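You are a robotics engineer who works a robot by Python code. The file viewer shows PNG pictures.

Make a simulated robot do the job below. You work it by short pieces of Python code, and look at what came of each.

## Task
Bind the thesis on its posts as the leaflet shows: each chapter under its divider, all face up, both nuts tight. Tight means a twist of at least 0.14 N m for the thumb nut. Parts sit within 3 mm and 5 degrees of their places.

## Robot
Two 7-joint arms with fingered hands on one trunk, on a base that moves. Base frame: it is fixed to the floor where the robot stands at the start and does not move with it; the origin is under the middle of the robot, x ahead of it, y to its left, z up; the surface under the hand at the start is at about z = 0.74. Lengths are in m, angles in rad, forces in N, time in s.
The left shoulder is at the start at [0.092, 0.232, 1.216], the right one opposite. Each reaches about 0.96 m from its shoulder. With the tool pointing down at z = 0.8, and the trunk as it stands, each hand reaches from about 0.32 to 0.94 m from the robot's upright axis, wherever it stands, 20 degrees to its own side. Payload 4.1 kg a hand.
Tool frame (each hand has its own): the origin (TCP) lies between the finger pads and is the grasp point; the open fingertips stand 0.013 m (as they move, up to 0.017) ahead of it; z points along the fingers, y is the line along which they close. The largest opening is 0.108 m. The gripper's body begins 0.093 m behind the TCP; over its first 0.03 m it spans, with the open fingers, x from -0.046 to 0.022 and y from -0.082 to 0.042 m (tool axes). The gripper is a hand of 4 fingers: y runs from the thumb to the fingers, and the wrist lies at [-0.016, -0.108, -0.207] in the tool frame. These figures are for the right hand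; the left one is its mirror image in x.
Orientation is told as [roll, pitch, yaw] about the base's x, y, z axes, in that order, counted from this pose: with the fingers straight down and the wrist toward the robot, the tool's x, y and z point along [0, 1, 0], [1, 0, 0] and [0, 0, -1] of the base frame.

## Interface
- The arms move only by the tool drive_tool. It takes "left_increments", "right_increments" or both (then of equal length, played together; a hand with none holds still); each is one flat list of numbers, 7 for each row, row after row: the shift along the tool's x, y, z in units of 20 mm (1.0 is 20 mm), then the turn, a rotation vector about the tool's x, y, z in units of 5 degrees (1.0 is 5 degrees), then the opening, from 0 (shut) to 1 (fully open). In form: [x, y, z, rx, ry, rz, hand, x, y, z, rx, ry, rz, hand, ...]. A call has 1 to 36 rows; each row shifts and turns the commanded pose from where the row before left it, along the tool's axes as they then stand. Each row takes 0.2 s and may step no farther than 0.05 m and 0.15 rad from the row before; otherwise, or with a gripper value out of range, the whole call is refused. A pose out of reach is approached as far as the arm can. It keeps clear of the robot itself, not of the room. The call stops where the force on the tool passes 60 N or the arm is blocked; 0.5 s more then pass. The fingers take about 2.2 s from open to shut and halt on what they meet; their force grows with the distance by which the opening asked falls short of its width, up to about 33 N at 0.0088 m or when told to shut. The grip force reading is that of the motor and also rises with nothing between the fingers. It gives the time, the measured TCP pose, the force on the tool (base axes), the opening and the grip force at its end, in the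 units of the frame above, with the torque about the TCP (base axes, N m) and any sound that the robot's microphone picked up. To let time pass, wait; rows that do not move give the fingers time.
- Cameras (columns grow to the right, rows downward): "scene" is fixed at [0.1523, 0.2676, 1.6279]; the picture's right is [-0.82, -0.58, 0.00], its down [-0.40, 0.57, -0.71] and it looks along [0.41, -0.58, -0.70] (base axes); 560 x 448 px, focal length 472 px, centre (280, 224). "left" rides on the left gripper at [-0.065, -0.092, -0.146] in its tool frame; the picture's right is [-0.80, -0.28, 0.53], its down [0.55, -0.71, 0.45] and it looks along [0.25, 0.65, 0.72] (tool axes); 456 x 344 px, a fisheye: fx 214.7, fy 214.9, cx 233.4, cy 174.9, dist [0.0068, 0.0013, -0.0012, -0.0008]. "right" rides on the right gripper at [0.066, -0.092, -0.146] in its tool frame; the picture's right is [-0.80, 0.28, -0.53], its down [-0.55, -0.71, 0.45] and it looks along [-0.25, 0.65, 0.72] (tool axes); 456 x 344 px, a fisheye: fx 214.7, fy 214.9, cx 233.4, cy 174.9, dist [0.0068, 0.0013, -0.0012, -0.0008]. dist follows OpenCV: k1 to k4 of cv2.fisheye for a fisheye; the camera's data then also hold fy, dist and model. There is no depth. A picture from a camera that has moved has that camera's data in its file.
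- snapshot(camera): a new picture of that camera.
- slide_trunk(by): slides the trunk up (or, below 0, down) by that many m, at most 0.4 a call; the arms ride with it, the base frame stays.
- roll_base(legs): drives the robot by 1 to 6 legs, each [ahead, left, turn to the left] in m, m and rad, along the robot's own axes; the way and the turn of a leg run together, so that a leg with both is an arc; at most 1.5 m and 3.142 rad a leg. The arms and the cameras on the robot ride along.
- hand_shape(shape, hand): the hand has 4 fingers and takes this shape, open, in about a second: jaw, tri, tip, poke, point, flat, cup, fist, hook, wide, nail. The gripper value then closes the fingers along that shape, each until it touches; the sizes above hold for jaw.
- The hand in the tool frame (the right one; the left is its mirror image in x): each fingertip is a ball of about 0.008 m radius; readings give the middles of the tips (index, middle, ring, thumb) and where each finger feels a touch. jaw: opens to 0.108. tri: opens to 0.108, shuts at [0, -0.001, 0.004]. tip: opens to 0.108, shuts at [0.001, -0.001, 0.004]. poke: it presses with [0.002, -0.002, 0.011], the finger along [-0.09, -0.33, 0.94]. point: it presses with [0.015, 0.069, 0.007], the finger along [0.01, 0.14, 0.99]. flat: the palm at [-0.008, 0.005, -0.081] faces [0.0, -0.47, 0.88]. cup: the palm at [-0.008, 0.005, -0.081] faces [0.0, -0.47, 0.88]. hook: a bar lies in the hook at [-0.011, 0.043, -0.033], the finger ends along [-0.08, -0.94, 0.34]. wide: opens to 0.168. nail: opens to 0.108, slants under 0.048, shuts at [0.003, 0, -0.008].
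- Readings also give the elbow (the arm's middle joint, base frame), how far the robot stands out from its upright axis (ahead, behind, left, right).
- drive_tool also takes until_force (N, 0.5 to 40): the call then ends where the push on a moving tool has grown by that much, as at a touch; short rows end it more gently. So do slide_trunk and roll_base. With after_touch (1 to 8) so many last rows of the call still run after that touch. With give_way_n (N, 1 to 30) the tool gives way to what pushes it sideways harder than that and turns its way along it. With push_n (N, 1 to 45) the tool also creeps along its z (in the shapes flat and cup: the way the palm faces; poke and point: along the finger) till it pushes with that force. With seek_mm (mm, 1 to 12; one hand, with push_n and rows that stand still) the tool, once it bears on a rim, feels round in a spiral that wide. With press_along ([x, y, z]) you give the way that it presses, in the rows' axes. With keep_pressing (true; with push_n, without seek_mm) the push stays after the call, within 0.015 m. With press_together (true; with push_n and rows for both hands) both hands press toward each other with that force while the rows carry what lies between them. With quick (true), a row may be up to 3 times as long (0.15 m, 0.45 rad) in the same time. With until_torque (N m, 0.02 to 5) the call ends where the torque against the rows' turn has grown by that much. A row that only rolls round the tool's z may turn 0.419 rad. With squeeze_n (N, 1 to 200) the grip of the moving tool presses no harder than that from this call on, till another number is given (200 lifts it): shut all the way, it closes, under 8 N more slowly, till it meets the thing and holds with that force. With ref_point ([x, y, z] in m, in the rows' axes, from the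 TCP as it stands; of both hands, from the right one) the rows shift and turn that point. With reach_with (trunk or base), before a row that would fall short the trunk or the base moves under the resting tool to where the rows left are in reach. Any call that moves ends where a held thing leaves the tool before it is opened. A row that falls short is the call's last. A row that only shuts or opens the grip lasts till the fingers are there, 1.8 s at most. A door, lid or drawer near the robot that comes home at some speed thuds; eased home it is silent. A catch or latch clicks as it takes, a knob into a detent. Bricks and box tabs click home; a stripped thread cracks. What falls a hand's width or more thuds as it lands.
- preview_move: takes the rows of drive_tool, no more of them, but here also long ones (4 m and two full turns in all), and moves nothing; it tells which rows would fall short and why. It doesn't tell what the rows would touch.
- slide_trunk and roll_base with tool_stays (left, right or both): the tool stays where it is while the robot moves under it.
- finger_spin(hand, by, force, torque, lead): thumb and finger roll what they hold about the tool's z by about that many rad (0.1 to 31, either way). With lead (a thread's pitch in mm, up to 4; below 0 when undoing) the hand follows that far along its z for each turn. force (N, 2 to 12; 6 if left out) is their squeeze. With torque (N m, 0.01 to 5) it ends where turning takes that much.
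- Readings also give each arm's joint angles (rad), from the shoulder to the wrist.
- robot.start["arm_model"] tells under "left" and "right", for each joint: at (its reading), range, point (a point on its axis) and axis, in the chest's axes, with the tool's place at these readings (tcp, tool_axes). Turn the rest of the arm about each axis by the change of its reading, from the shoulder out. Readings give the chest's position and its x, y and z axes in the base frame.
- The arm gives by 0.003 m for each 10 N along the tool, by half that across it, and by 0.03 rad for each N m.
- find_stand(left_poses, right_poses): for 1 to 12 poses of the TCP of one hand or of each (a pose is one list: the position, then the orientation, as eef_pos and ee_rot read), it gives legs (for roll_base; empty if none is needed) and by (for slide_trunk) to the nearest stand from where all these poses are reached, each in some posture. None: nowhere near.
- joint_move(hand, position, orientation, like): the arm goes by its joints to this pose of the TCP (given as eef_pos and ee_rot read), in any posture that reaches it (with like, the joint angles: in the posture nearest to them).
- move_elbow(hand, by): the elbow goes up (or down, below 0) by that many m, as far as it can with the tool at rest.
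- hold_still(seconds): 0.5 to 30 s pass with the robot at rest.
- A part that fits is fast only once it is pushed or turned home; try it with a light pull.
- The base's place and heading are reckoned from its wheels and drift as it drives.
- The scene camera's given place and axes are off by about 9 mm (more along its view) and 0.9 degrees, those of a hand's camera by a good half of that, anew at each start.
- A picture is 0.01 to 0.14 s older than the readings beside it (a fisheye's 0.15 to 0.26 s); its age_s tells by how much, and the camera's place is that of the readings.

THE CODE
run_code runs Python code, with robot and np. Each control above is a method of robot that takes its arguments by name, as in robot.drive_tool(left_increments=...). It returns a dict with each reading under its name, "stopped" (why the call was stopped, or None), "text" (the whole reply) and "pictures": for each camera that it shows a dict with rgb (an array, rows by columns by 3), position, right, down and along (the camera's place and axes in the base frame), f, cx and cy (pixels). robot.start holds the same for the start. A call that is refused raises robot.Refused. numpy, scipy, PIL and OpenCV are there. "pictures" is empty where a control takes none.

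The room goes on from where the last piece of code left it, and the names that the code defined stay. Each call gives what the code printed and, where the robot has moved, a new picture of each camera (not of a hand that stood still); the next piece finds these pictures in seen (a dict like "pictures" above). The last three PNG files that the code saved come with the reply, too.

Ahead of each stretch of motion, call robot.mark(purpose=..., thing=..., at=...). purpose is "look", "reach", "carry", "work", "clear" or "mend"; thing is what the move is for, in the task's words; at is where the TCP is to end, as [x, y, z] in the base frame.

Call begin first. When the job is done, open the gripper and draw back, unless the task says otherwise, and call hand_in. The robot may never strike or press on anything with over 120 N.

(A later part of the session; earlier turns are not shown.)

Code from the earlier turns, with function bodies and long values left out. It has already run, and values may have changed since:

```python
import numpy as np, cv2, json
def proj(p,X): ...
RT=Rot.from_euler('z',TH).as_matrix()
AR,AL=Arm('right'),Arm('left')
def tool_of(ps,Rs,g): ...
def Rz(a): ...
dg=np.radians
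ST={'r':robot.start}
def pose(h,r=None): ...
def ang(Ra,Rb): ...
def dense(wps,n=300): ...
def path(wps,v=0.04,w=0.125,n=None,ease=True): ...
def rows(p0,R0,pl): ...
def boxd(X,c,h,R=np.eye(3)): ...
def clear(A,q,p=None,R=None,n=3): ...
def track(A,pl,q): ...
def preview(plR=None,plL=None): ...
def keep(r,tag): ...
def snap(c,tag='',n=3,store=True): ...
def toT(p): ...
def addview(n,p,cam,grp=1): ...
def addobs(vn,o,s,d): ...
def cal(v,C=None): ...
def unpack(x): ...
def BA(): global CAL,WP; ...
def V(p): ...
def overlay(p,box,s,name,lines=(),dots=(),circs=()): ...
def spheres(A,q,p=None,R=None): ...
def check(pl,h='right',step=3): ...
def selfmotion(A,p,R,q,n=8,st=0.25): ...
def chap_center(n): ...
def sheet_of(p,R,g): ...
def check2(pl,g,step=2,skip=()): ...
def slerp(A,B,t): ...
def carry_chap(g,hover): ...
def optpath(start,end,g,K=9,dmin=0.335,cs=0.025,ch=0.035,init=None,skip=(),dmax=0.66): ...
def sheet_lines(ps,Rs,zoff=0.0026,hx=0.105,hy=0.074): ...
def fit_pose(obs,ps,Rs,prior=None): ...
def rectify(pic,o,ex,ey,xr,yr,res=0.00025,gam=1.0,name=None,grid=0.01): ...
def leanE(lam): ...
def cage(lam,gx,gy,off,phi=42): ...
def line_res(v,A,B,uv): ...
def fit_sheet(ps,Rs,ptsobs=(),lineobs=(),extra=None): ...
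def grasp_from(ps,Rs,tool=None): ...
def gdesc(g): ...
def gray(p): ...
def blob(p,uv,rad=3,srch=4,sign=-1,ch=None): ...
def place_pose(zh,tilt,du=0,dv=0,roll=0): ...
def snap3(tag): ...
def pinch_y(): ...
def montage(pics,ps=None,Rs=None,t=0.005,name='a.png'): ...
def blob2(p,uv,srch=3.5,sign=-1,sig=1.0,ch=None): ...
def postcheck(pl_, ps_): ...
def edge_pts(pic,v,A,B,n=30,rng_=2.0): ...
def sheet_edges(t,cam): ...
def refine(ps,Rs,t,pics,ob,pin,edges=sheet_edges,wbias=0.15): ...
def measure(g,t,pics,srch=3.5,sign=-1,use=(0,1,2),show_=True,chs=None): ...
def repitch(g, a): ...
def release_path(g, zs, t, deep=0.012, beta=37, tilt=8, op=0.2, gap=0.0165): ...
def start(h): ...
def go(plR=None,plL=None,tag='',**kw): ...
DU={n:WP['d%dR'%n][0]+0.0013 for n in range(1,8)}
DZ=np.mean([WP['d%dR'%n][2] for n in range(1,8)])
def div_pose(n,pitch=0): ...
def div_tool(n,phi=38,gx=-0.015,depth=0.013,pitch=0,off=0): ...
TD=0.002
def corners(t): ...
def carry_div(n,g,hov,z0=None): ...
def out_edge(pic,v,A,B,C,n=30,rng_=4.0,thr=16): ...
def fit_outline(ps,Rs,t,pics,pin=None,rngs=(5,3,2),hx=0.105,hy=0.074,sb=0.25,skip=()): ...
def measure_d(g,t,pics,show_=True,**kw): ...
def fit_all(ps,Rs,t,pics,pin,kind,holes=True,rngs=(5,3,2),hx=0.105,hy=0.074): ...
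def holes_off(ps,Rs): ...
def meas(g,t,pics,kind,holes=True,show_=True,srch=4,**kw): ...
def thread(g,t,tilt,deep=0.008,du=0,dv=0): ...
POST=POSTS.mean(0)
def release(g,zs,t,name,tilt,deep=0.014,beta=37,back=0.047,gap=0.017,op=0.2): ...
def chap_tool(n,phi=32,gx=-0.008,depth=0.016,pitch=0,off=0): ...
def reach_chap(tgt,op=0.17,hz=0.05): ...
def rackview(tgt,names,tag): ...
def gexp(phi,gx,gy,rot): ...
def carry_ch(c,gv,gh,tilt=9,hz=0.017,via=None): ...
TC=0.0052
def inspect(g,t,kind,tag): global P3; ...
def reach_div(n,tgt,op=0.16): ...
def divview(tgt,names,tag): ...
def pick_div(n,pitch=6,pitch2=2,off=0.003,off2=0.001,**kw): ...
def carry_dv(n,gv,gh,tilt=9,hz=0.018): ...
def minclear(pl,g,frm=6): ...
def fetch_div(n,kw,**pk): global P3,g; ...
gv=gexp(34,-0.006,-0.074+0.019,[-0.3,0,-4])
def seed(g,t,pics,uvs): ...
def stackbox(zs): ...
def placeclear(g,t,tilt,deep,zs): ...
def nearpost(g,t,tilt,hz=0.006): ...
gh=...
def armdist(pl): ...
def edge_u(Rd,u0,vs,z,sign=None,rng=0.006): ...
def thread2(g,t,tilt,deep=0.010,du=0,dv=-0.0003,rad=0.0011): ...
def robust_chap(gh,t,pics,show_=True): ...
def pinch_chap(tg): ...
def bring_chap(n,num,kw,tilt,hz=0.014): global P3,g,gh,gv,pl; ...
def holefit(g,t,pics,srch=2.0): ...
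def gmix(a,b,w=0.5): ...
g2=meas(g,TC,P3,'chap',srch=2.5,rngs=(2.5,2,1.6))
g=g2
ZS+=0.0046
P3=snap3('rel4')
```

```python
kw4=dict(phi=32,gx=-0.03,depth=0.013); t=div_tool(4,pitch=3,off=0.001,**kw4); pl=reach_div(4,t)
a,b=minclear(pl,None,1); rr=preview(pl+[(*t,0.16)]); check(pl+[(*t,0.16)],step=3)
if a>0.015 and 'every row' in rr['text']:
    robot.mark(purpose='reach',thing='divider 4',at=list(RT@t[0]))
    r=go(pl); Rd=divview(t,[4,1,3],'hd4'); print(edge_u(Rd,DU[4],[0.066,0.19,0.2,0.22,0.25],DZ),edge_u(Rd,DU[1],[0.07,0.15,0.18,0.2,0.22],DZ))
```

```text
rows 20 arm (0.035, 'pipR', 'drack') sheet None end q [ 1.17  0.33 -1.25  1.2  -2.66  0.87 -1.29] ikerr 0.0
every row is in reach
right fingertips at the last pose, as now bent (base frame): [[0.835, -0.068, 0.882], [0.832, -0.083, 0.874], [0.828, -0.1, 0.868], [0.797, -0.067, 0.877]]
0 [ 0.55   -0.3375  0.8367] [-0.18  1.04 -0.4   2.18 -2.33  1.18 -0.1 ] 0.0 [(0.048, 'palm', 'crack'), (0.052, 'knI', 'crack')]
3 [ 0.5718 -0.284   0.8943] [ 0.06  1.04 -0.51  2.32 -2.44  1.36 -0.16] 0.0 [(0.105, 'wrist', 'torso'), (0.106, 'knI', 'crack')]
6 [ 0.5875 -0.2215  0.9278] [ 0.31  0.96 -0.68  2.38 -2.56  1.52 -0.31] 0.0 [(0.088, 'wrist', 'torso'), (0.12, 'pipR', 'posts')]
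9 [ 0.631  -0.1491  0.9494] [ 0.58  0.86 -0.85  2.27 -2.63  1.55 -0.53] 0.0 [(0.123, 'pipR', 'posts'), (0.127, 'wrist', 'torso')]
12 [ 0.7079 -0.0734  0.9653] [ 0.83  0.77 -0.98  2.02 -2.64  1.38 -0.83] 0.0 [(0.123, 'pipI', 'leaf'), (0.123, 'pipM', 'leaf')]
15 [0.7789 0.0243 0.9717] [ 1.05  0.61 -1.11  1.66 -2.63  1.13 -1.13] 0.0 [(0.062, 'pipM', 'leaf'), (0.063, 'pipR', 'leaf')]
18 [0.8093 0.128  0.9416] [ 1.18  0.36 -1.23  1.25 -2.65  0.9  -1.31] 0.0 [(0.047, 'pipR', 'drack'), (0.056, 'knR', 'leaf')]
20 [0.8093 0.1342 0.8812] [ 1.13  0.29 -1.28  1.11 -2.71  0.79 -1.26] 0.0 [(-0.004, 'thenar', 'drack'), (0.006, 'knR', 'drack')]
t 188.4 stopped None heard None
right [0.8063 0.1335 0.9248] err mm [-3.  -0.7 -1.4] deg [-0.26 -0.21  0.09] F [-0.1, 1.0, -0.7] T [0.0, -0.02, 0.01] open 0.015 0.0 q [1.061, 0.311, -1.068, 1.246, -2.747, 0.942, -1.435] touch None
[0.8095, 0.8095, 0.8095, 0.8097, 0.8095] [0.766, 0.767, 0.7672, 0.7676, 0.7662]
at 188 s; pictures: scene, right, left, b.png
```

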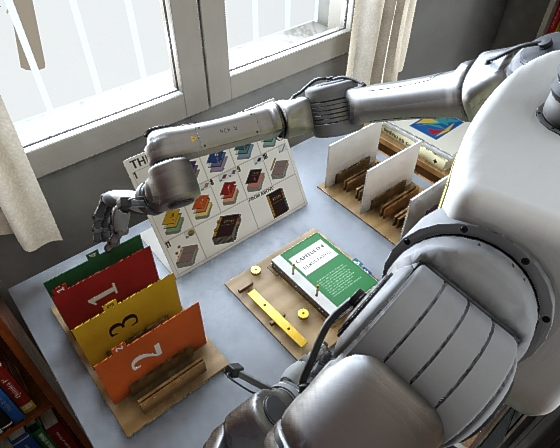

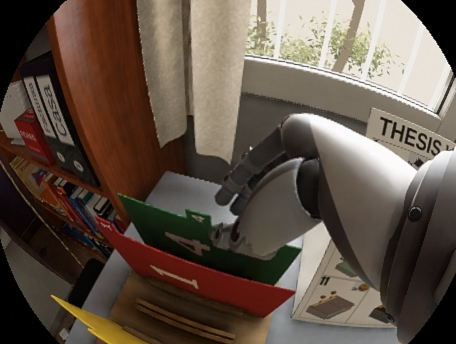

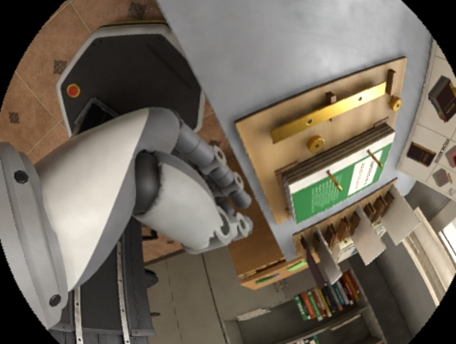

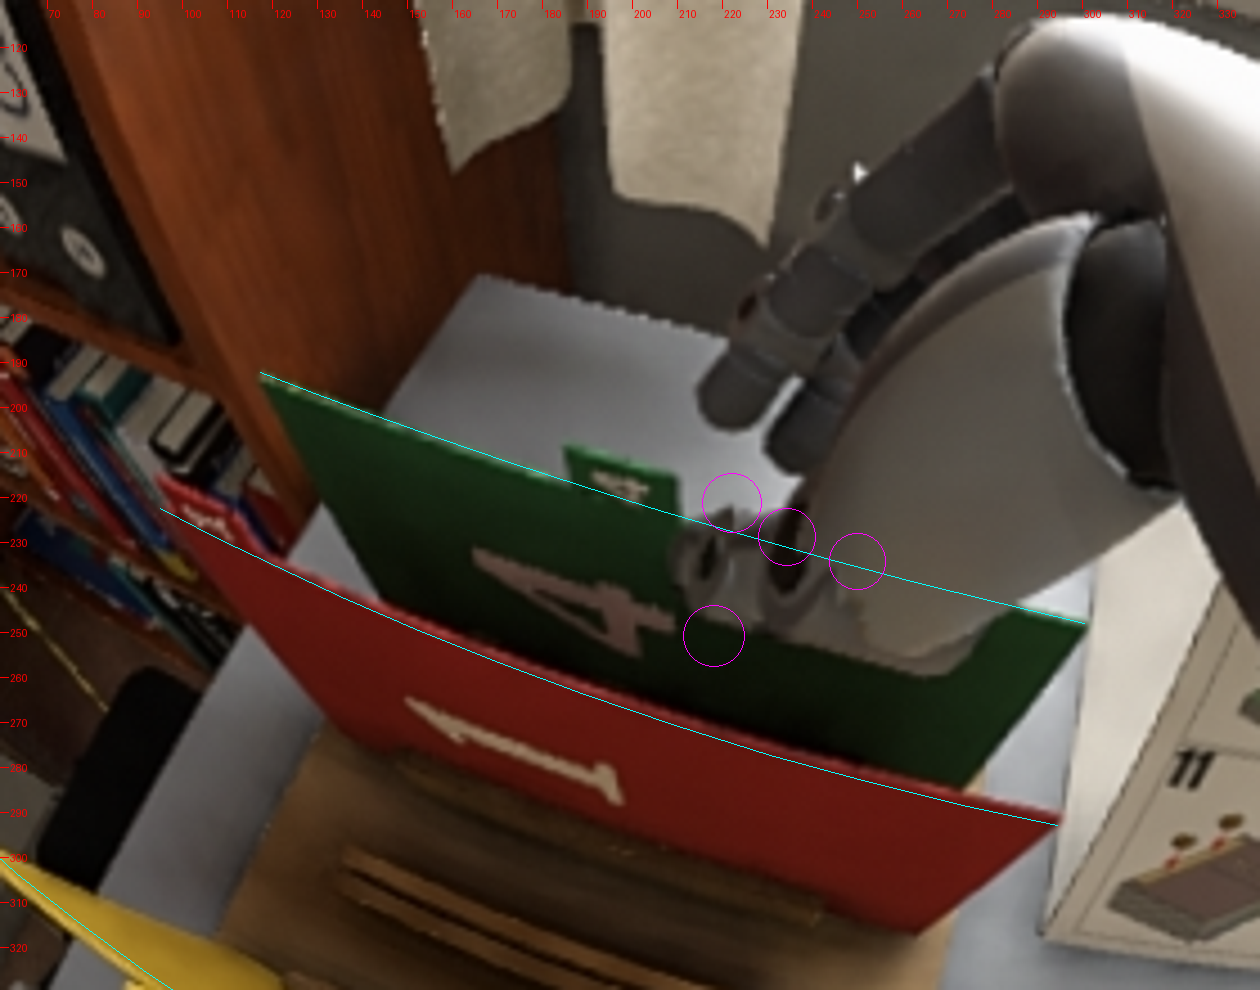

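```python
DU[4]=0.8105
def fetch_div(n,kw,tilt=9,**pk):
    global g,P3,gv,gh,pl
    if not pick_div(n,**pk,**kw): print('PICK PROBLEM'); return
    bring_div(n,kw,tilt)
def bring_div(n,kw,tilt):
    global g,P3,gv,gh,pl
    gv=gexp(kw['phi']+0.5,kw['gx'],-0.074+kw['depth']+0.001,[-2.3,0,-8]); gh=gexp(kw['phi']+1.3,kw['gx']-0.001,-0.074+kw['depth']+0.0015,[-2.4,0,-8.3]); gh=(gh[0]+[0,0,0.001],gh[1])
    pl=carry_dv(n,gv,gh,tilt=tilt,hz=0.015); a,b=minclear(pl,gh,7); rr=preview(pl)
    if 'every row' not in rr['text'] or a<0.01 or b<0.012: print('PATH PROBLEM'); return
    robot.mark(purpose='carry',thing='divider %d'%n,at=list(RT@tool_of(*place_pose(0.80,dg(tilt)),gh)[0]))
    r=go(pl); P3=snap3('hovd%d'%n)
    if not r['stopped']:
        g=meas(gh,TD,P3,'plain',rngs=(9,5,3),holes=False,show_=False); g=meas(g,TD,P3,'plain',rngs=(3,2,2))
        print(placeclear(g,TD,tilt,0.013,ZS))
fetch_div(4,kw4,tilt=11.5,pitch=3,pitch2=2,off=0.001,off2=0.0005)
```

```text
t 190.5 stopped None heard None
right [0.8093 0.1355 0.8812] err mm [ 0.1  1.3 -0. ] deg [-0.32 -0.15  0.14] F [0.4, -0.2, 0.4] T [-0.05, -0.01, -0.02] open 0.015 0.0 q [1.012, 0.26, -1.072, 1.141, -2.806, 0.855, -1.44] touch None
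t 191.8 stopped None heard None
right [0.8084 0.1361 0.8817] err mm [-1.3  1.9  0.5] deg [-0.14 -0.06  0.27] F [0.6, 0.0, -0.2] T [-0.04, -0.1, 0.12] open 0.0003 33.0 q [1.016, 0.264, -1.07, 1.131, -2.773, 0.848, -1.457] touch [[0.0083, -0.0002, 0.0037], [-0.0096, 0.0013, 0.0045], [-0.0273, 0.0006, 0.0011], [0.0008, -0.0003, 0.0026]]
[[0.0077, 0.0062, 0.0034], [-0.0094, 0.0065, 0.0034], [-0.0272, 0.0056, 0.0006], [0.0014, -0.0058, 0.0039]]
rows 27 arm (0.058, 'pipR', 'board') sheet (0.019, 'drack') end q [-0.42  1.05 -0.47  2.28 -2.84  0.59  0.05] ikerr 0.0
every row is in reach
right fingertips at the last pose, as now bent (base frame): [[0.427, -0.429, 0.848], [0.415, -0.417, 0.844], [0.401, -0.407, 0.84], [0.421, -0.421, 0.858]]
t 198.4 stopped None heard None
right [ 0.5116 -0.3049  0.8536] err mm [ 0.  -0.3 -0.4] deg [0.3  0.22 0.  ] F [-0.5, 0.3, 0.4] T [-0.02, 0.0, -0.02] open 0.0003 33.0 q [-0.559, 0.86, -0.281, 2.225, -2.594, 0.609, -0.36] touch [[0.0084, 0.0023, 0.0034], [-0.01, 0.0004, 0.0037], [-0.0271, -0.0029, -0.002], [0.0008, -0.0011, 0.0023]]
rs:30/-0.1 rb:30/0.1 rf:16/-0.1 rt:30/-0.1 ss:28/-0.1 sb:30/0.4 sf:28/0.2 st:30/-0.2 ls:30/-0.7 lb:30/-0.1 lt:29/0.0 | holes  | dR [-0.1 -0.1 -0.1  0.3  1.4 -0.4]
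HOLES-POSTS mm [[-6.9, 2.1, 15.2], [-6.9, -0.1, 15.7]] tilt 10.3 tcp in sheet mm [-27.5 -59.9   2.6] phi 35.1 tool-vs-sheet rot(xyz tool) [-3.3 -0.2 -8.7]
rs:29/-0.2 rb:30/0.2 rf:16/0.0 rt:30/-0.2 ss:28/-0.1 sb:30/0.4 sf:30/0.1 st:30/-0.2 ls:29/-0.8 lb:30/-0.1 lt:29/0.0 | holes r[0.4, -0.3] s[0.3, -0.0] s[-0.3, 0.5] l[-0.1, 0.4] l[0.4, -0.1] | dR [-0.  -0.1  0.1  0.   1.1  0.1]
HOLES-POSTS mm [[-6.8, 2.1, 15.1], [-6.9, -0.2, 15.6]] tilt 10.2 tcp in sheet mm [-27.6 -59.8   2.7] phi 35.1 tool-vs-sheet rot(xyz tool) [-3.3 -0.2 -8.7]
([(0.009, 'pipR'), (0.0163, 'pipM')], [(0.033, 'pipR', 'board'), (0.034, 'pipM', 'board')], array([-0.56,  0.77, -0.27,  2.15, -2.6 ,  0.61, -0.44]))
at 198 s; pictures: scene, right, left, a.png
```

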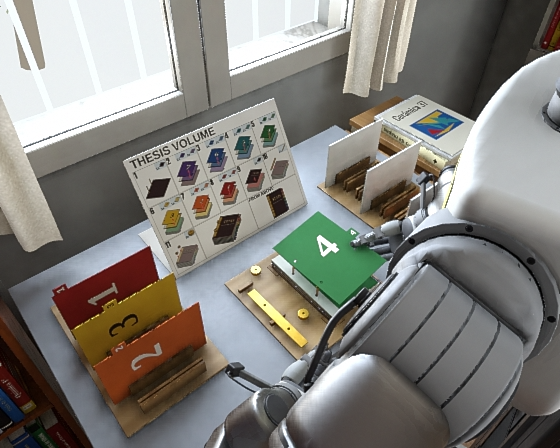

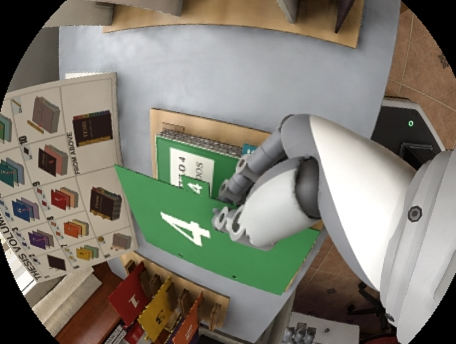

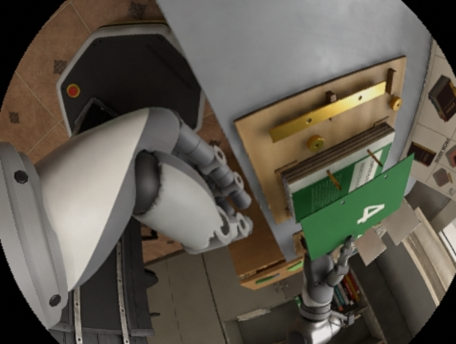

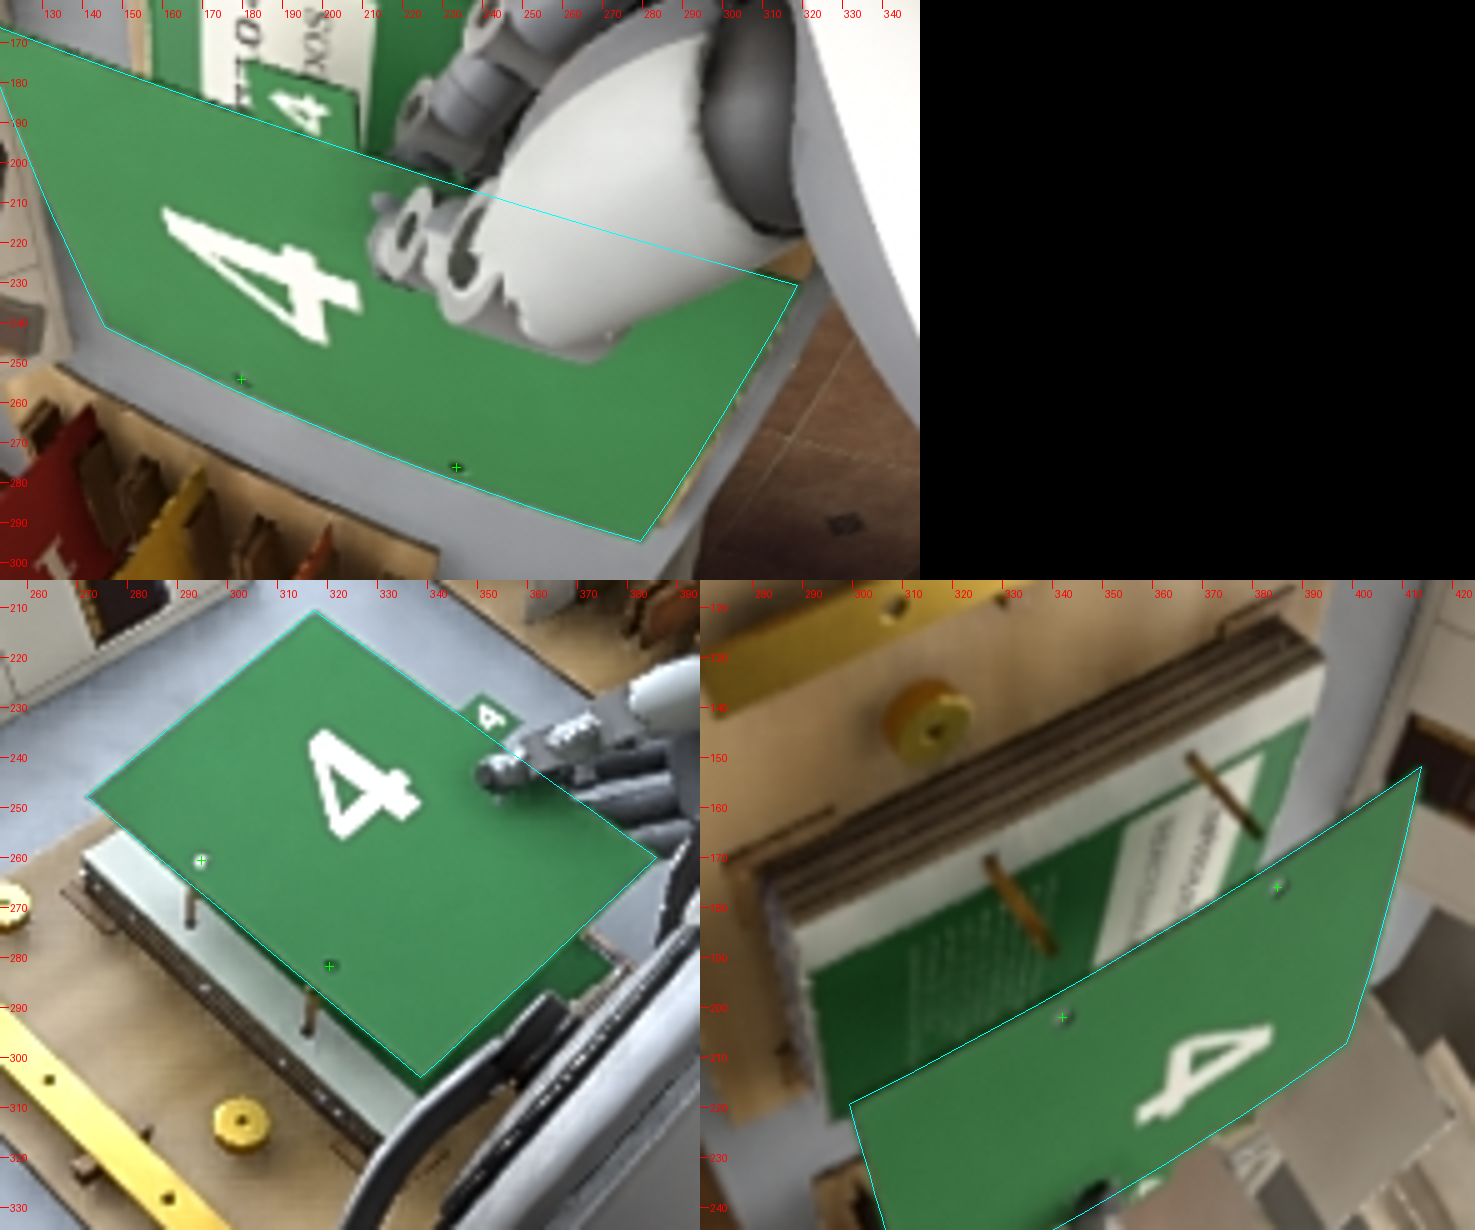

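```python
def thread2(g,t,tilt,deep=0.010,du=0.0004,dv=-0.0003,rad=0.0011):
    z0=POST[2]+t/2; T=lambda z,a=0,b=0:(*tool_of(*place_pose(z,dg(tilt),du+a,dv+b),g),0)
    ps,Rs=sheet_of(*pose('right'),g); hc=ps+Rs@[0,0.062,0]; zn=hc[2]
    pl=[]
    if zn>z0+0.009: pl=[T(z0+0.007)]+([T(z0+0.004)] if np.linalg.norm((hc-POST)[:2])>0.003 else [])
    pl+=[T(z0+0.0015),T(z0-0.001)]+[T(z0-0.0022-0.0009*i,rad*np.cos(a),rad*np.sin(a)) for i,a in enumerate(dg(np.array([45,135,225,315])))]+[T(z0-0.007),T(z0-deep)]
    return go(pl)
r=thread2(g,TD,11.5); g2=inspect(g,TD,'plain','thd4')
```

```text
t 200.9 stopped None heard None
right [ 0.5157 -0.3048  0.831 ] err mm [ 0.3  0.1 -0.7] deg [ 0.31  0.14 -0.25] F [1.0, 1.2, 0.0] T [0.01, 0.0, 0.02] open 0.0003 32.9 q [-0.564, 0.773, -0.267, 2.161, -2.606, 0.607, -0.431] touch [[0.0083, 0.0018, 0.0039], [-0.0082, -0.0001, 0.0026], [-0.0266, -0.0036, -0.002], [0.0018, -0.001, 0.0018]]
rs:29/-0.1 rb:30/0.1 rf:15/-0.0 rt:30/-0.0 ss:30/0.0 sb:30/0.6 sf:29/0.2 st:30/-0.2 ls:30/-0.5 lb:30/-0.2 lt:30/0.0 | holes  | dR [ 0.   0.1 -0.   0.   1.  -0.2]
HOLES-POSTS mm [[2.7, -1.0, -7.3], [2.6, -0.7, -8.1]] tilt 10.9 tcp in sheet mm [-28.8 -58.9   2.2] phi 34.9 tool-vs-sheet rot(xyz tool) [-3.9 -0.3 -8.3]
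at 201 s; pictures: scene, right, a.png
```

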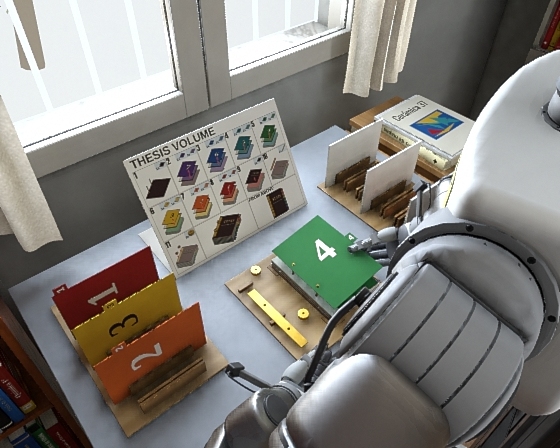

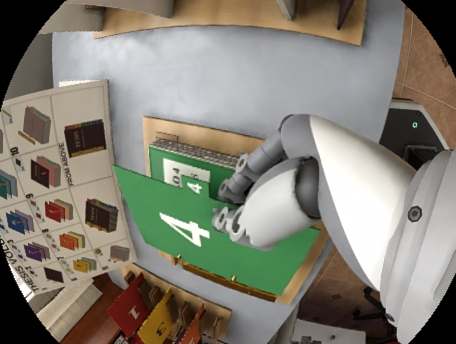

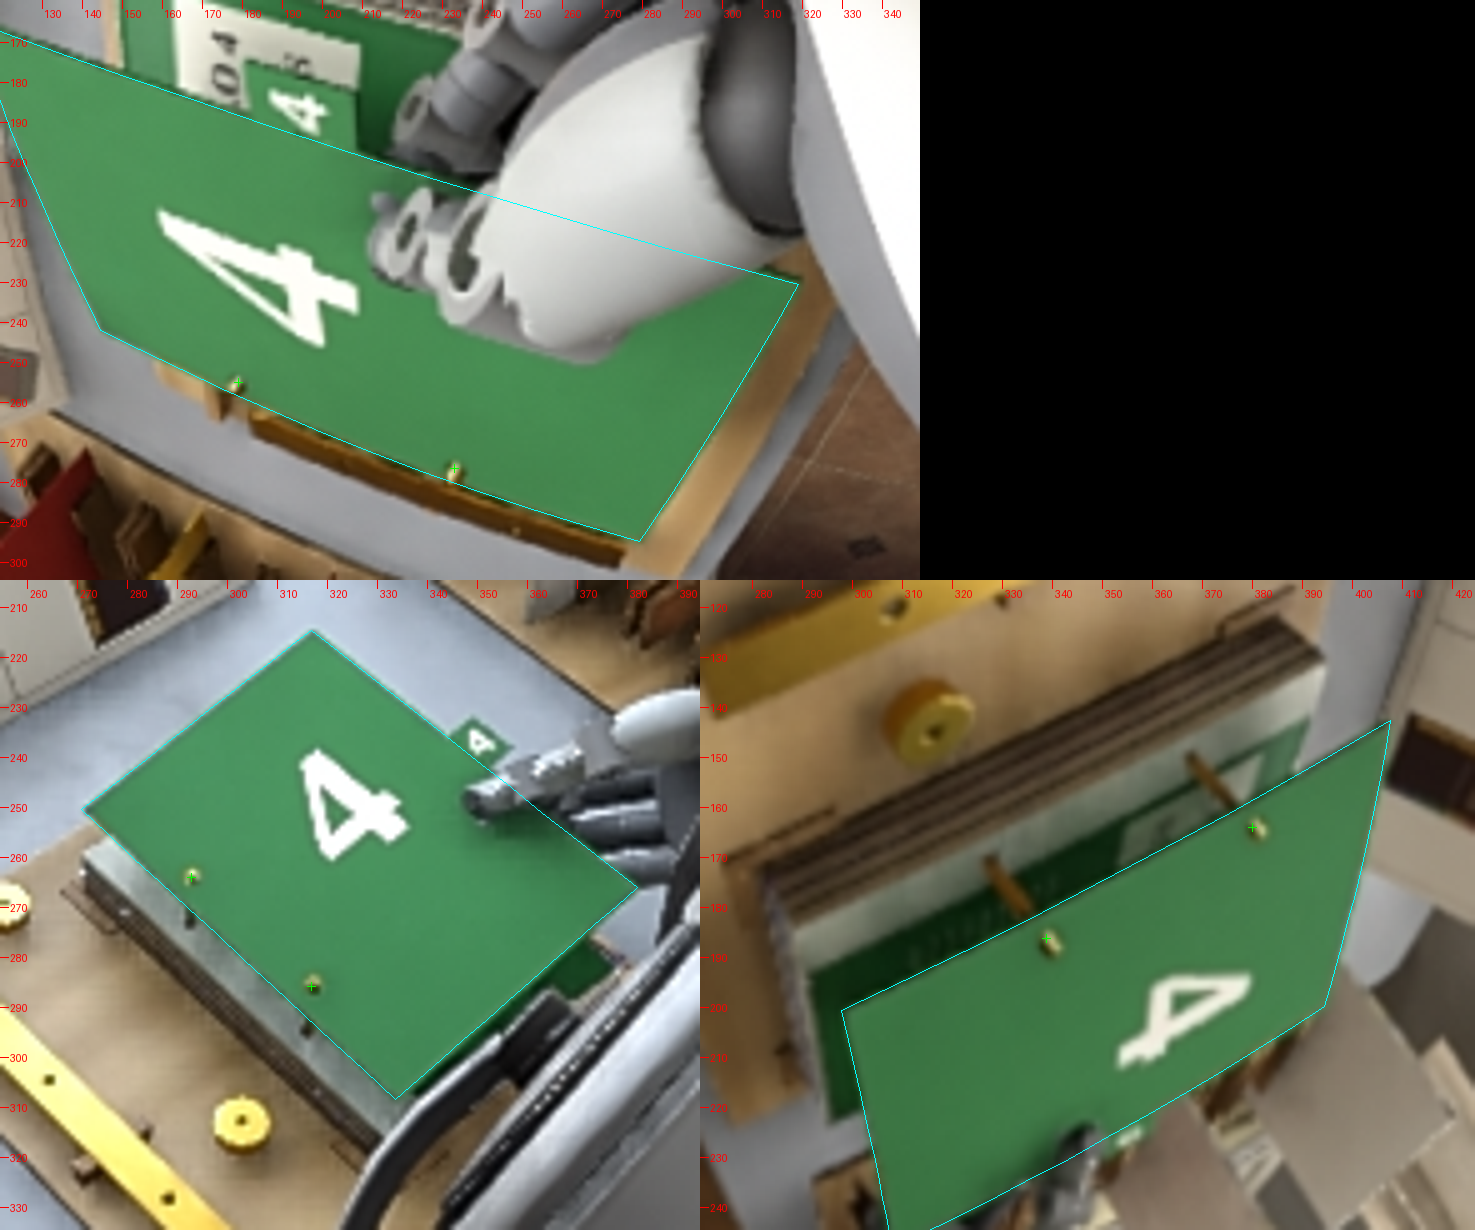

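```python
r=release(g,ZS,TD,'divider 4',11.5,deep=0.014,back=0.048); ZS+=0.0018
P3=snap3('reld4'); montage(P3,*place_pose(ZS-TD/2,0),TD)
for phi,pitch in((34,0),(30,0),(30,-4),(34,-4)):
    kwG=dict(phi=phi,gx=-0.006,depth=0.019); tG=chap_tool('G',off=-0.0005,pitch=pitch,**kwG)
    pl=reach_chap(tG); print(phi,pitch); a,b=minclear(pl,None,1)
    q,e=track(AR,pl+[(*tG,0.17)]*2,ST['r']['right_joint angles'])[-1]; print(q.round(2),e,[c for c in clear(AR,q,*tG,n=12) if c[2]!='crack'][:3])
    rr=preview(pl+[(*tG,0.17)])
```

```text
t 203.4 stopped None heard None
right [ 0.5224 -0.2999  0.8089] err mm [-0.3  1.2 -0.1] deg [-0.19 -0.07  0.09] F [-0.2, -0.1, -1.0] T [0.02, 0.04, 0.0] open 0.0224 0.1 q [-0.316, 0.693, -0.255, 2.192, -2.525, 1.363, -0.241] touch [None, [-0.0093, 0.0415, -0.0008], None, None]
t 204.9 stopped None heard None
right [ 0.5232 -0.3525  0.8282] err mm [ 0.5 -0.4 -0.8] deg [-0.17 -0.05  0.02] F [0.2, 0.1, -0.2] T [-0.02, 0.02, -0.02] open 0.0223 0.1 q [-0.396, 0.819, -0.154, 2.208, -2.388, 1.293, -0.284] touch None
34 0
rows 16 arm (0.03, 'pipR', 'crack') sheet None end q [ 0.99  0.98 -1.27  0.78 -1.83  1.98  0.44] ikerr 0.0
[ 0.96  0.88 -1.33  0.63 -1.83  1.88  0.39] 1.7724655626715097e-09 [(0.014, 'wrist', 'leaf'), (0.056, 'fore3', 'wall'), (0.063, 'ring', 'leaf')]
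every row is in reach
right fingertips at the last pose, as now bent (base frame): [[0.585, -0.762, 0.876], [0.589, -0.749, 0.865], [0.593, -0.732, 0.86], [0.624, -0.765, 0.872]]
30 0
rows 16 arm (0.033, 'pipI', 'crack') sheet None end q [ 0.96  1.   -1.2   0.79 -1.83  1.98  0.39] ikerr 0.0
[ 0.94  0.9  -1.26  0.64 -1.83  1.88  0.35] 1.5356694014204186e-09 [(0.027, 'wrist', 'leaf'), (0.059, 'fore3', 'wall'), (0.063, 'wrist', 'wall')]
every row is in reach
right fingertips at the last pose, as now bent (base frame): [[0.585, -0.762, 0.875], [0.59, -0.748, 0.866], [0.593, -0.731, 0.862], [0.624, -0.764, 0.872]]
30 -4
rows 16 arm (0.03, 'pipR', 'crack') sheet None end q [ 0.9   1.03 -1.09  0.89 -1.89  1.96  0.46] ikerr 0.0
[ 0.89  0.95 -1.16  0.76 -1.88  1.86  0.42] 5.590945689580328e-10 [(0.035, 'wrist', 'leaf'), (0.068, 'fore3', 'wall'), (0.076, 'ring', 'leaf')]
every row is in reach
right fingertips at the last pose, as now bent (base frame): [[0.584, -0.762, 0.874], [0.59, -0.748, 0.864], [0.594, -0.731, 0.86], [0.624, -0.765, 0.873]]
34 -4
rows 16 arm (0.027, 'pipR', 'crack') sheet None end q [ 0.94  1.01 -1.17  0.88 -1.89  1.96  0.51] ikerr 0.0
[ 0.92  0.93 -1.23  0.74 -1.88  1.86  0.47] 6.117113904409178e-10 [(0.022, 'wrist', 'leaf'), (0.066, 'fore3', 'wall'), (0.067, 'ring', 'leaf')]
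every row is in reach
right fingertips at the last pose, as now bent (base frame): [[0.584, -0.762, 0.875], [0.59, -0.749, 0.864], [0.594, -0.732, 0.859], [0.624, -0.765, 0.873]]
at 205 s; pictures: scene, right, a.png
```

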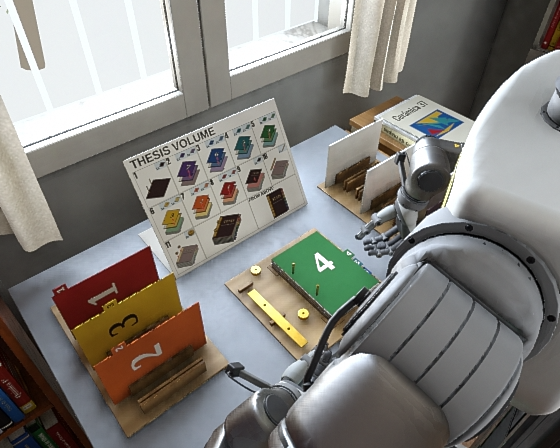

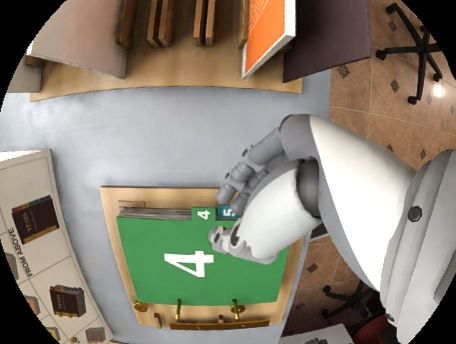

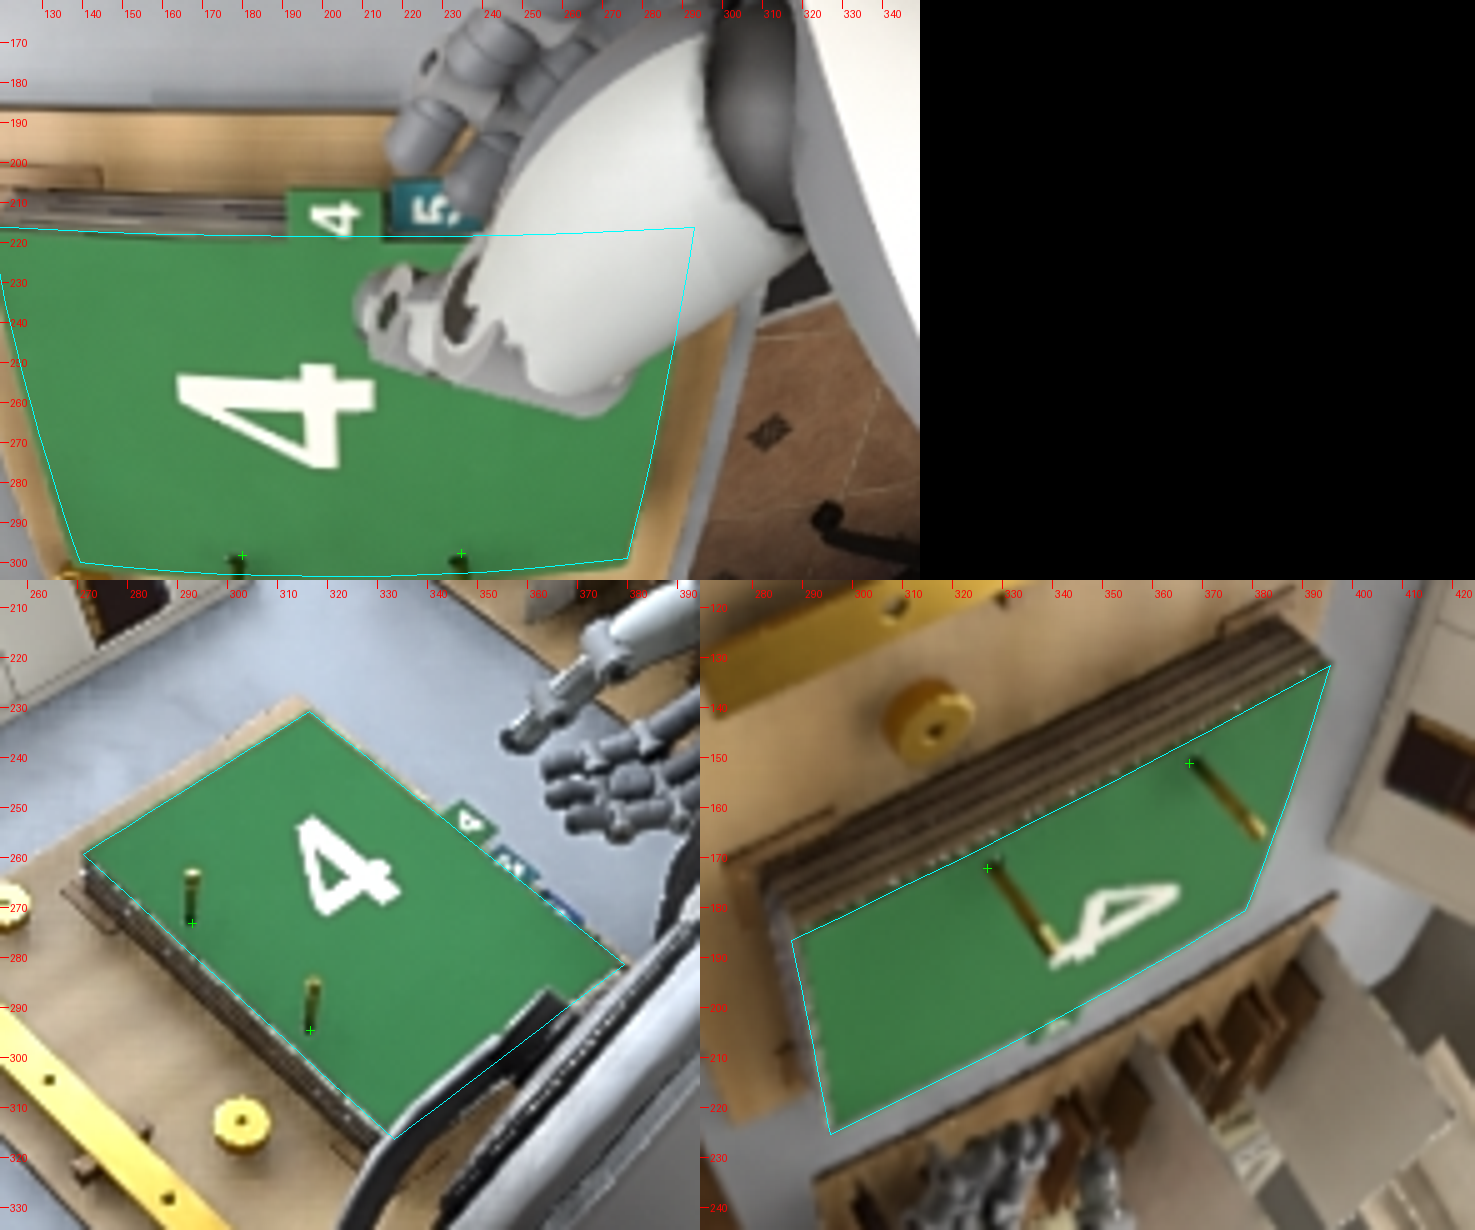

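```python
kwG=dict(phi=30,gx=-0.005,depth=0.019); tG=chap_tool('G',off=-0.0005,pitch=-2,**kwG)
gh_=gexp(31,-0.004,-0.056,[0,0,-5.5])
for tl in (11,12,13): print(tl,placeclear(gh_,TC,tl,0.013,ZS))
pl=reach_chap(tG); a,b=minclear(pl,None,1); rr=preview(pl); check(pl,step=2)
if a>0.015 and 'every row' in rr['text']:
    robot.mark(purpose='reach',thing='chapter 3',at=list(RT@tG[0]))
    r=go(pl); Rd=rackview(tG,['A','D','G'],'hc3')
```

```text
11 ([(0.0028, 'pipR'), (0.0083, 'pipM')], [(0.009, 'fore3', 'crack'), (0.029, 'pipM', 'board')], array([-0.49,  0.8 , -0.29,  2.01, -2.27,  0.52, -0.7 ]))
12 ([(0.0052, 'pipR'), (0.0103, 'pipM')], [(0.015, 'fore3', 'crack'), (0.031, 'pipM', 'board')], array([-0.5 ,  0.79, -0.27,  2.03, -2.31,  0.55, -0.68]))
13 ([(0.0076, 'pipR'), (0.0124, 'pipM')], [(0.021, 'fore3', 'crack'), (0.034, 'pipM', 'board')], array([-0.5 ,  0.78, -0.26,  2.05, -2.34,  0.59, -0.66]))
rows 16 arm (0.031, 'pipR', 'crack') sheet None end q [ 0.93  1.01 -1.15  0.84 -1.86  1.97  0.43] ikerr 0.0
every row is in reach
right fingertips at the last pose, as now bent (base frame): [[0.584, -0.763, 0.925], [0.59, -0.749, 0.915], [0.593, -0.732, 0.911], [0.624, -0.766, 0.923]]
0 [ 0.5262 -0.3525  0.8429] [-0.38  0.85 -0.15  2.23 -2.36  1.31 -0.26] 0.0 [(0.037, 'palm', 'crack'), (0.039, 'knI', 'crack')]
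2 [ 0.5549 -0.3649  0.8805] [-0.24  0.91 -0.13  2.26 -2.3   1.51 -0.07] 0.0 [(0.035, 'knI', 'crack'), (0.056, 'pipI', 'crack')]
4 [ 0.5902 -0.3892  0.9043] [-0.04  0.96 -0.17  2.2  -2.23  1.75  0.15] 0.0 [(0.037, 'pipI', 'crack'), (0.045, 'knI', 'crack')]
6 [ 0.6271 -0.4168  0.9271] [ 0.16  1.01 -0.25  2.07 -2.14  1.91  0.33] 0.0 [(0.036, 'pipI', 'crack'), (0.044, 'pipM', 'crack')]
8 [ 0.6641 -0.4487  0.9445] [ 0.35  1.08 -0.41  1.88 -2.03  1.99  0.46] 0.0 [(0.053, 'pipI', 'crack'), (0.054, 'pipM', 'crack')]
10 [ 0.7013 -0.4858  0.9541] [ 0.57  1.15 -0.65  1.64 -1.92  1.99  0.54] 0.0 [(0.063, 'pipR', 'crack'), (0.066, 'pipM', 'crack')]
12 [ 0.7384 -0.5245  0.9549] [ 0.79  1.14 -0.92  1.33 -1.85  1.99  0.55] 0.0 [(0.063, 'pipR', 'crack'), (0.07, 'pipM', 'crack')]
14 [ 0.7704 -0.5711  0.9337] [ 0.91  1.05 -1.1   0.95 -1.86  1.99  0.46] 0.0 [(0.04, 'pipR', 'crack'), (0.05, 'pipM', 'crack')]
15 [ 0.7765 -0.5819  0.9252] [ 0.93  1.01 -1.15  0.84 -1.86  1.97  0.43] 0.0 [(0.031, 'pipR', 'crack'), (0.041, 'pipM', 'crack')]
t 208.6 stopped None heard None
right [ 0.7765 -0.5814  0.9246] err mm [ 0.   0.5 -0.6] deg [-0.02  0.11  0.02] F [0.0, 0.0, -0.1] T [-0.01, 0.0, -0.04] open 0.0192 0.1 q [1.005, 1.051, -1.342, 0.876, -1.71, 1.902, 0.461] touch None
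at 209 s; pictures: scene, right, left, a.png
```

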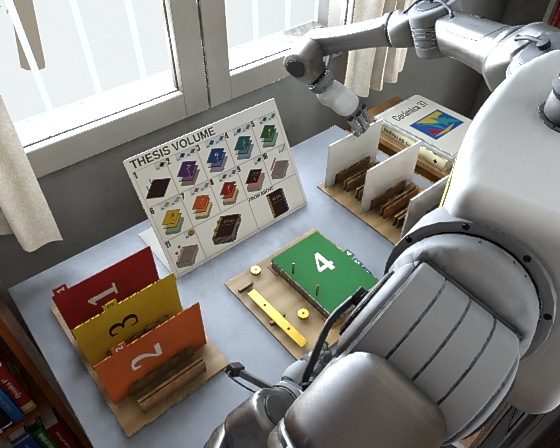

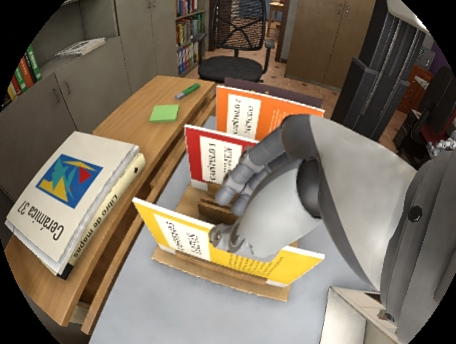

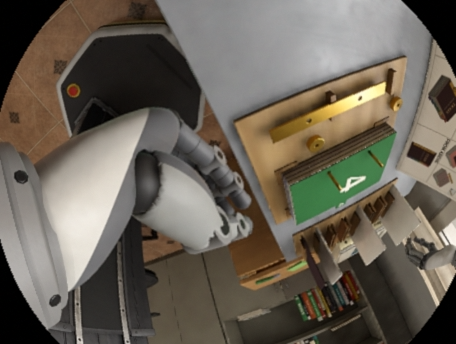

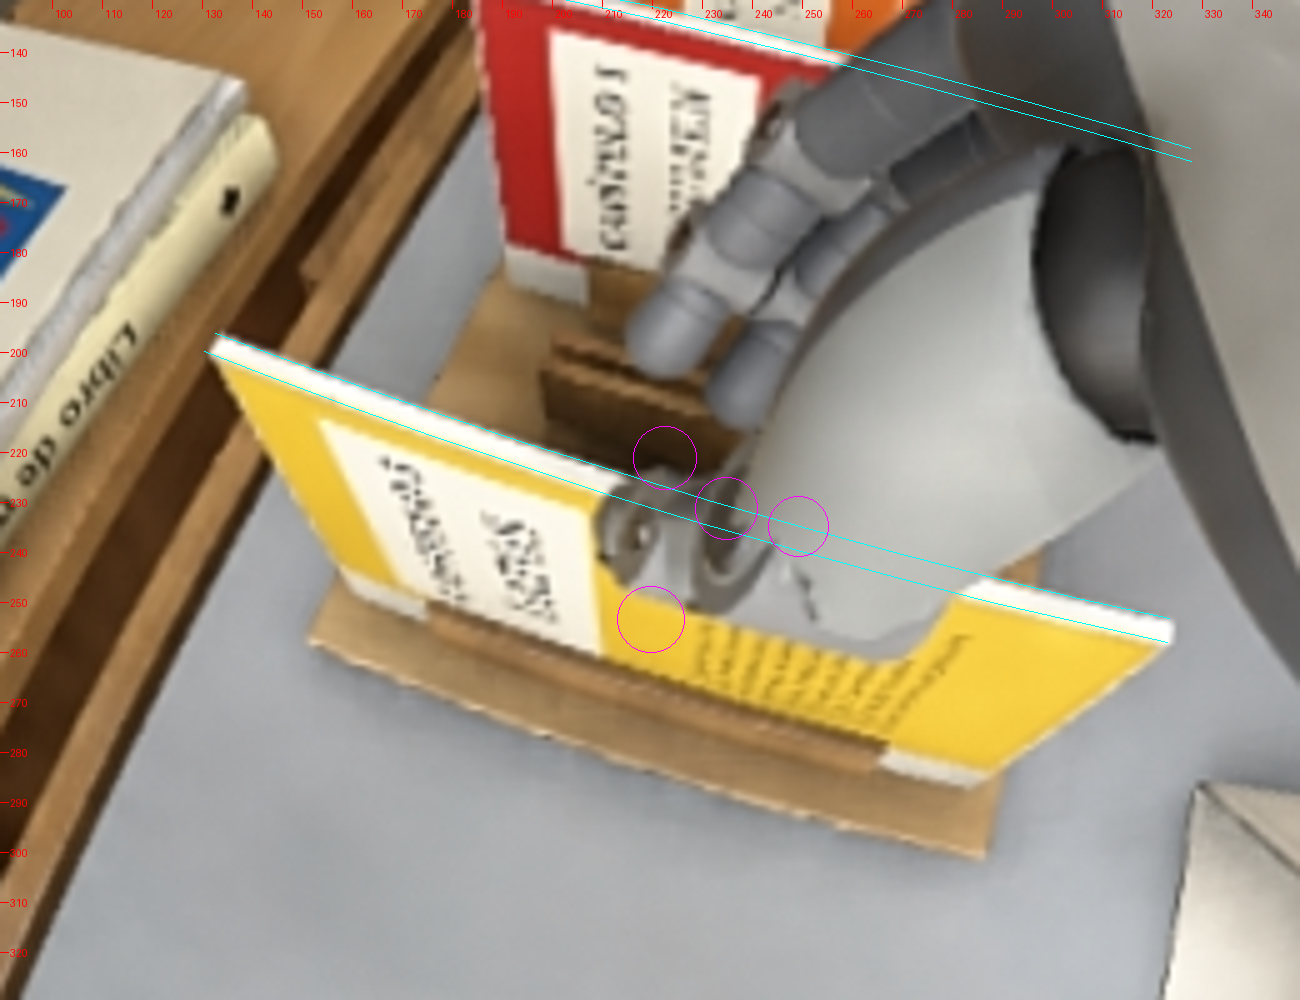

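```python
kwG=dict(phi=31,gx=-0.005,depth=0.020); tG=chap_tool('G',off=-0.0005,pitch=-1.5,**kwG)
if pinch_chap(tG): bring_chap('G',3,kwG,12.5)
```

```text
t 211.6 stopped None heard None
right [ 0.7772 -0.5835  0.8759] err mm [ 0.7 -1.6  1.7] deg [0.23 0.06 0.08] F [-0.1, -0.5, -0.1] T [0.0, 0.0, -0.03] open 0.0192 0.0 q [0.965, 0.946, -1.363, 0.721, -1.74, 1.84, 0.412] touch None
t 212.9 stopped None heard None
right [ 0.7752 -0.5818  0.8749] err mm [-1.2  0.2  0.7] deg [-0.17 -0.1   0.07] F [0.2, 0.0, 0.3] T [0.01, 0.06, 0.04] open 0.0023 32.6 q [0.965, 0.948, -1.365, 0.728, -1.742, 1.836, 0.422] touch [[0.009, 0.0009, 0.0046], [-0.0099, 0.0012, 0.0047], [-0.027, 0.0019, 0.0008], [0.0012, -0.0044, 0.0022]]
rows 29 arm (0.051, 'ring', 'crack') sheet (0.031, 'crack') end q [-0.24  1.14 -0.63  2.23 -2.84  0.55  0.21] ikerr 0.0
every row is in reach
right fingertips at the last pose, as now bent (base frame): [[0.457, -0.43, 0.848], [0.444, -0.417, 0.843], [0.43, -0.408, 0.84], [0.451, -0.421, 0.863]]
t 219.5 stopped None heard None
right [ 0.5397 -0.2968  0.8548] err mm [1.1 1.  1.1] deg [-0.27 -0.07  0.33] F [0.4, -0.7, -0.8] T [-0.06, 0.02, 0.0] open 0.0003 33.2 q [-0.237, 1.143, -0.618, 2.244, -2.834, 0.559, 0.208] touch [[0.009, 0.0027, 0.0042], [-0.0093, 0.0009, 0.0046], [-0.0268, -0.0011, 0.0001], [0.0016, -0.0028, 0.0038]]
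seed 0.011 0.6 [27.6, 21.1, 54.5, 58.8, 33.1, 41.4]
holes only [[0.3, -0.2, 10.6], [0.2, -0.5, 9.8]] maxres 0.6
r0:29/0.2 r1:30/0.1 r2:23/0.8 r3:13/1.1 s0:30/-0.4 s1:30/0.2 s2:27/1.0 l0:30/0.1 l1:30/0.7 | holes r[-0.2, -0.1] r[0.3, 0.1] s[-0.3, -0.1] s[-0.4, -0.1] l[-0.4, 0.1] l[-0.2, -0.0] | dR [-0.6  0.3 -0.2  0.6  0.4 -0.3]
HOLES-POSTS mm [[0.3, -0.0, 11.0], [0.3, 0.3, 10.0]] tilt 15.0 tcp in sheet mm [ -2.4 -53.3   0.7] phi 31.3 tool-vs-sheet rot(xyz tool) [ 1.6  0.1 -3.9]
at 220 s; pictures: scene, right, a.png
```

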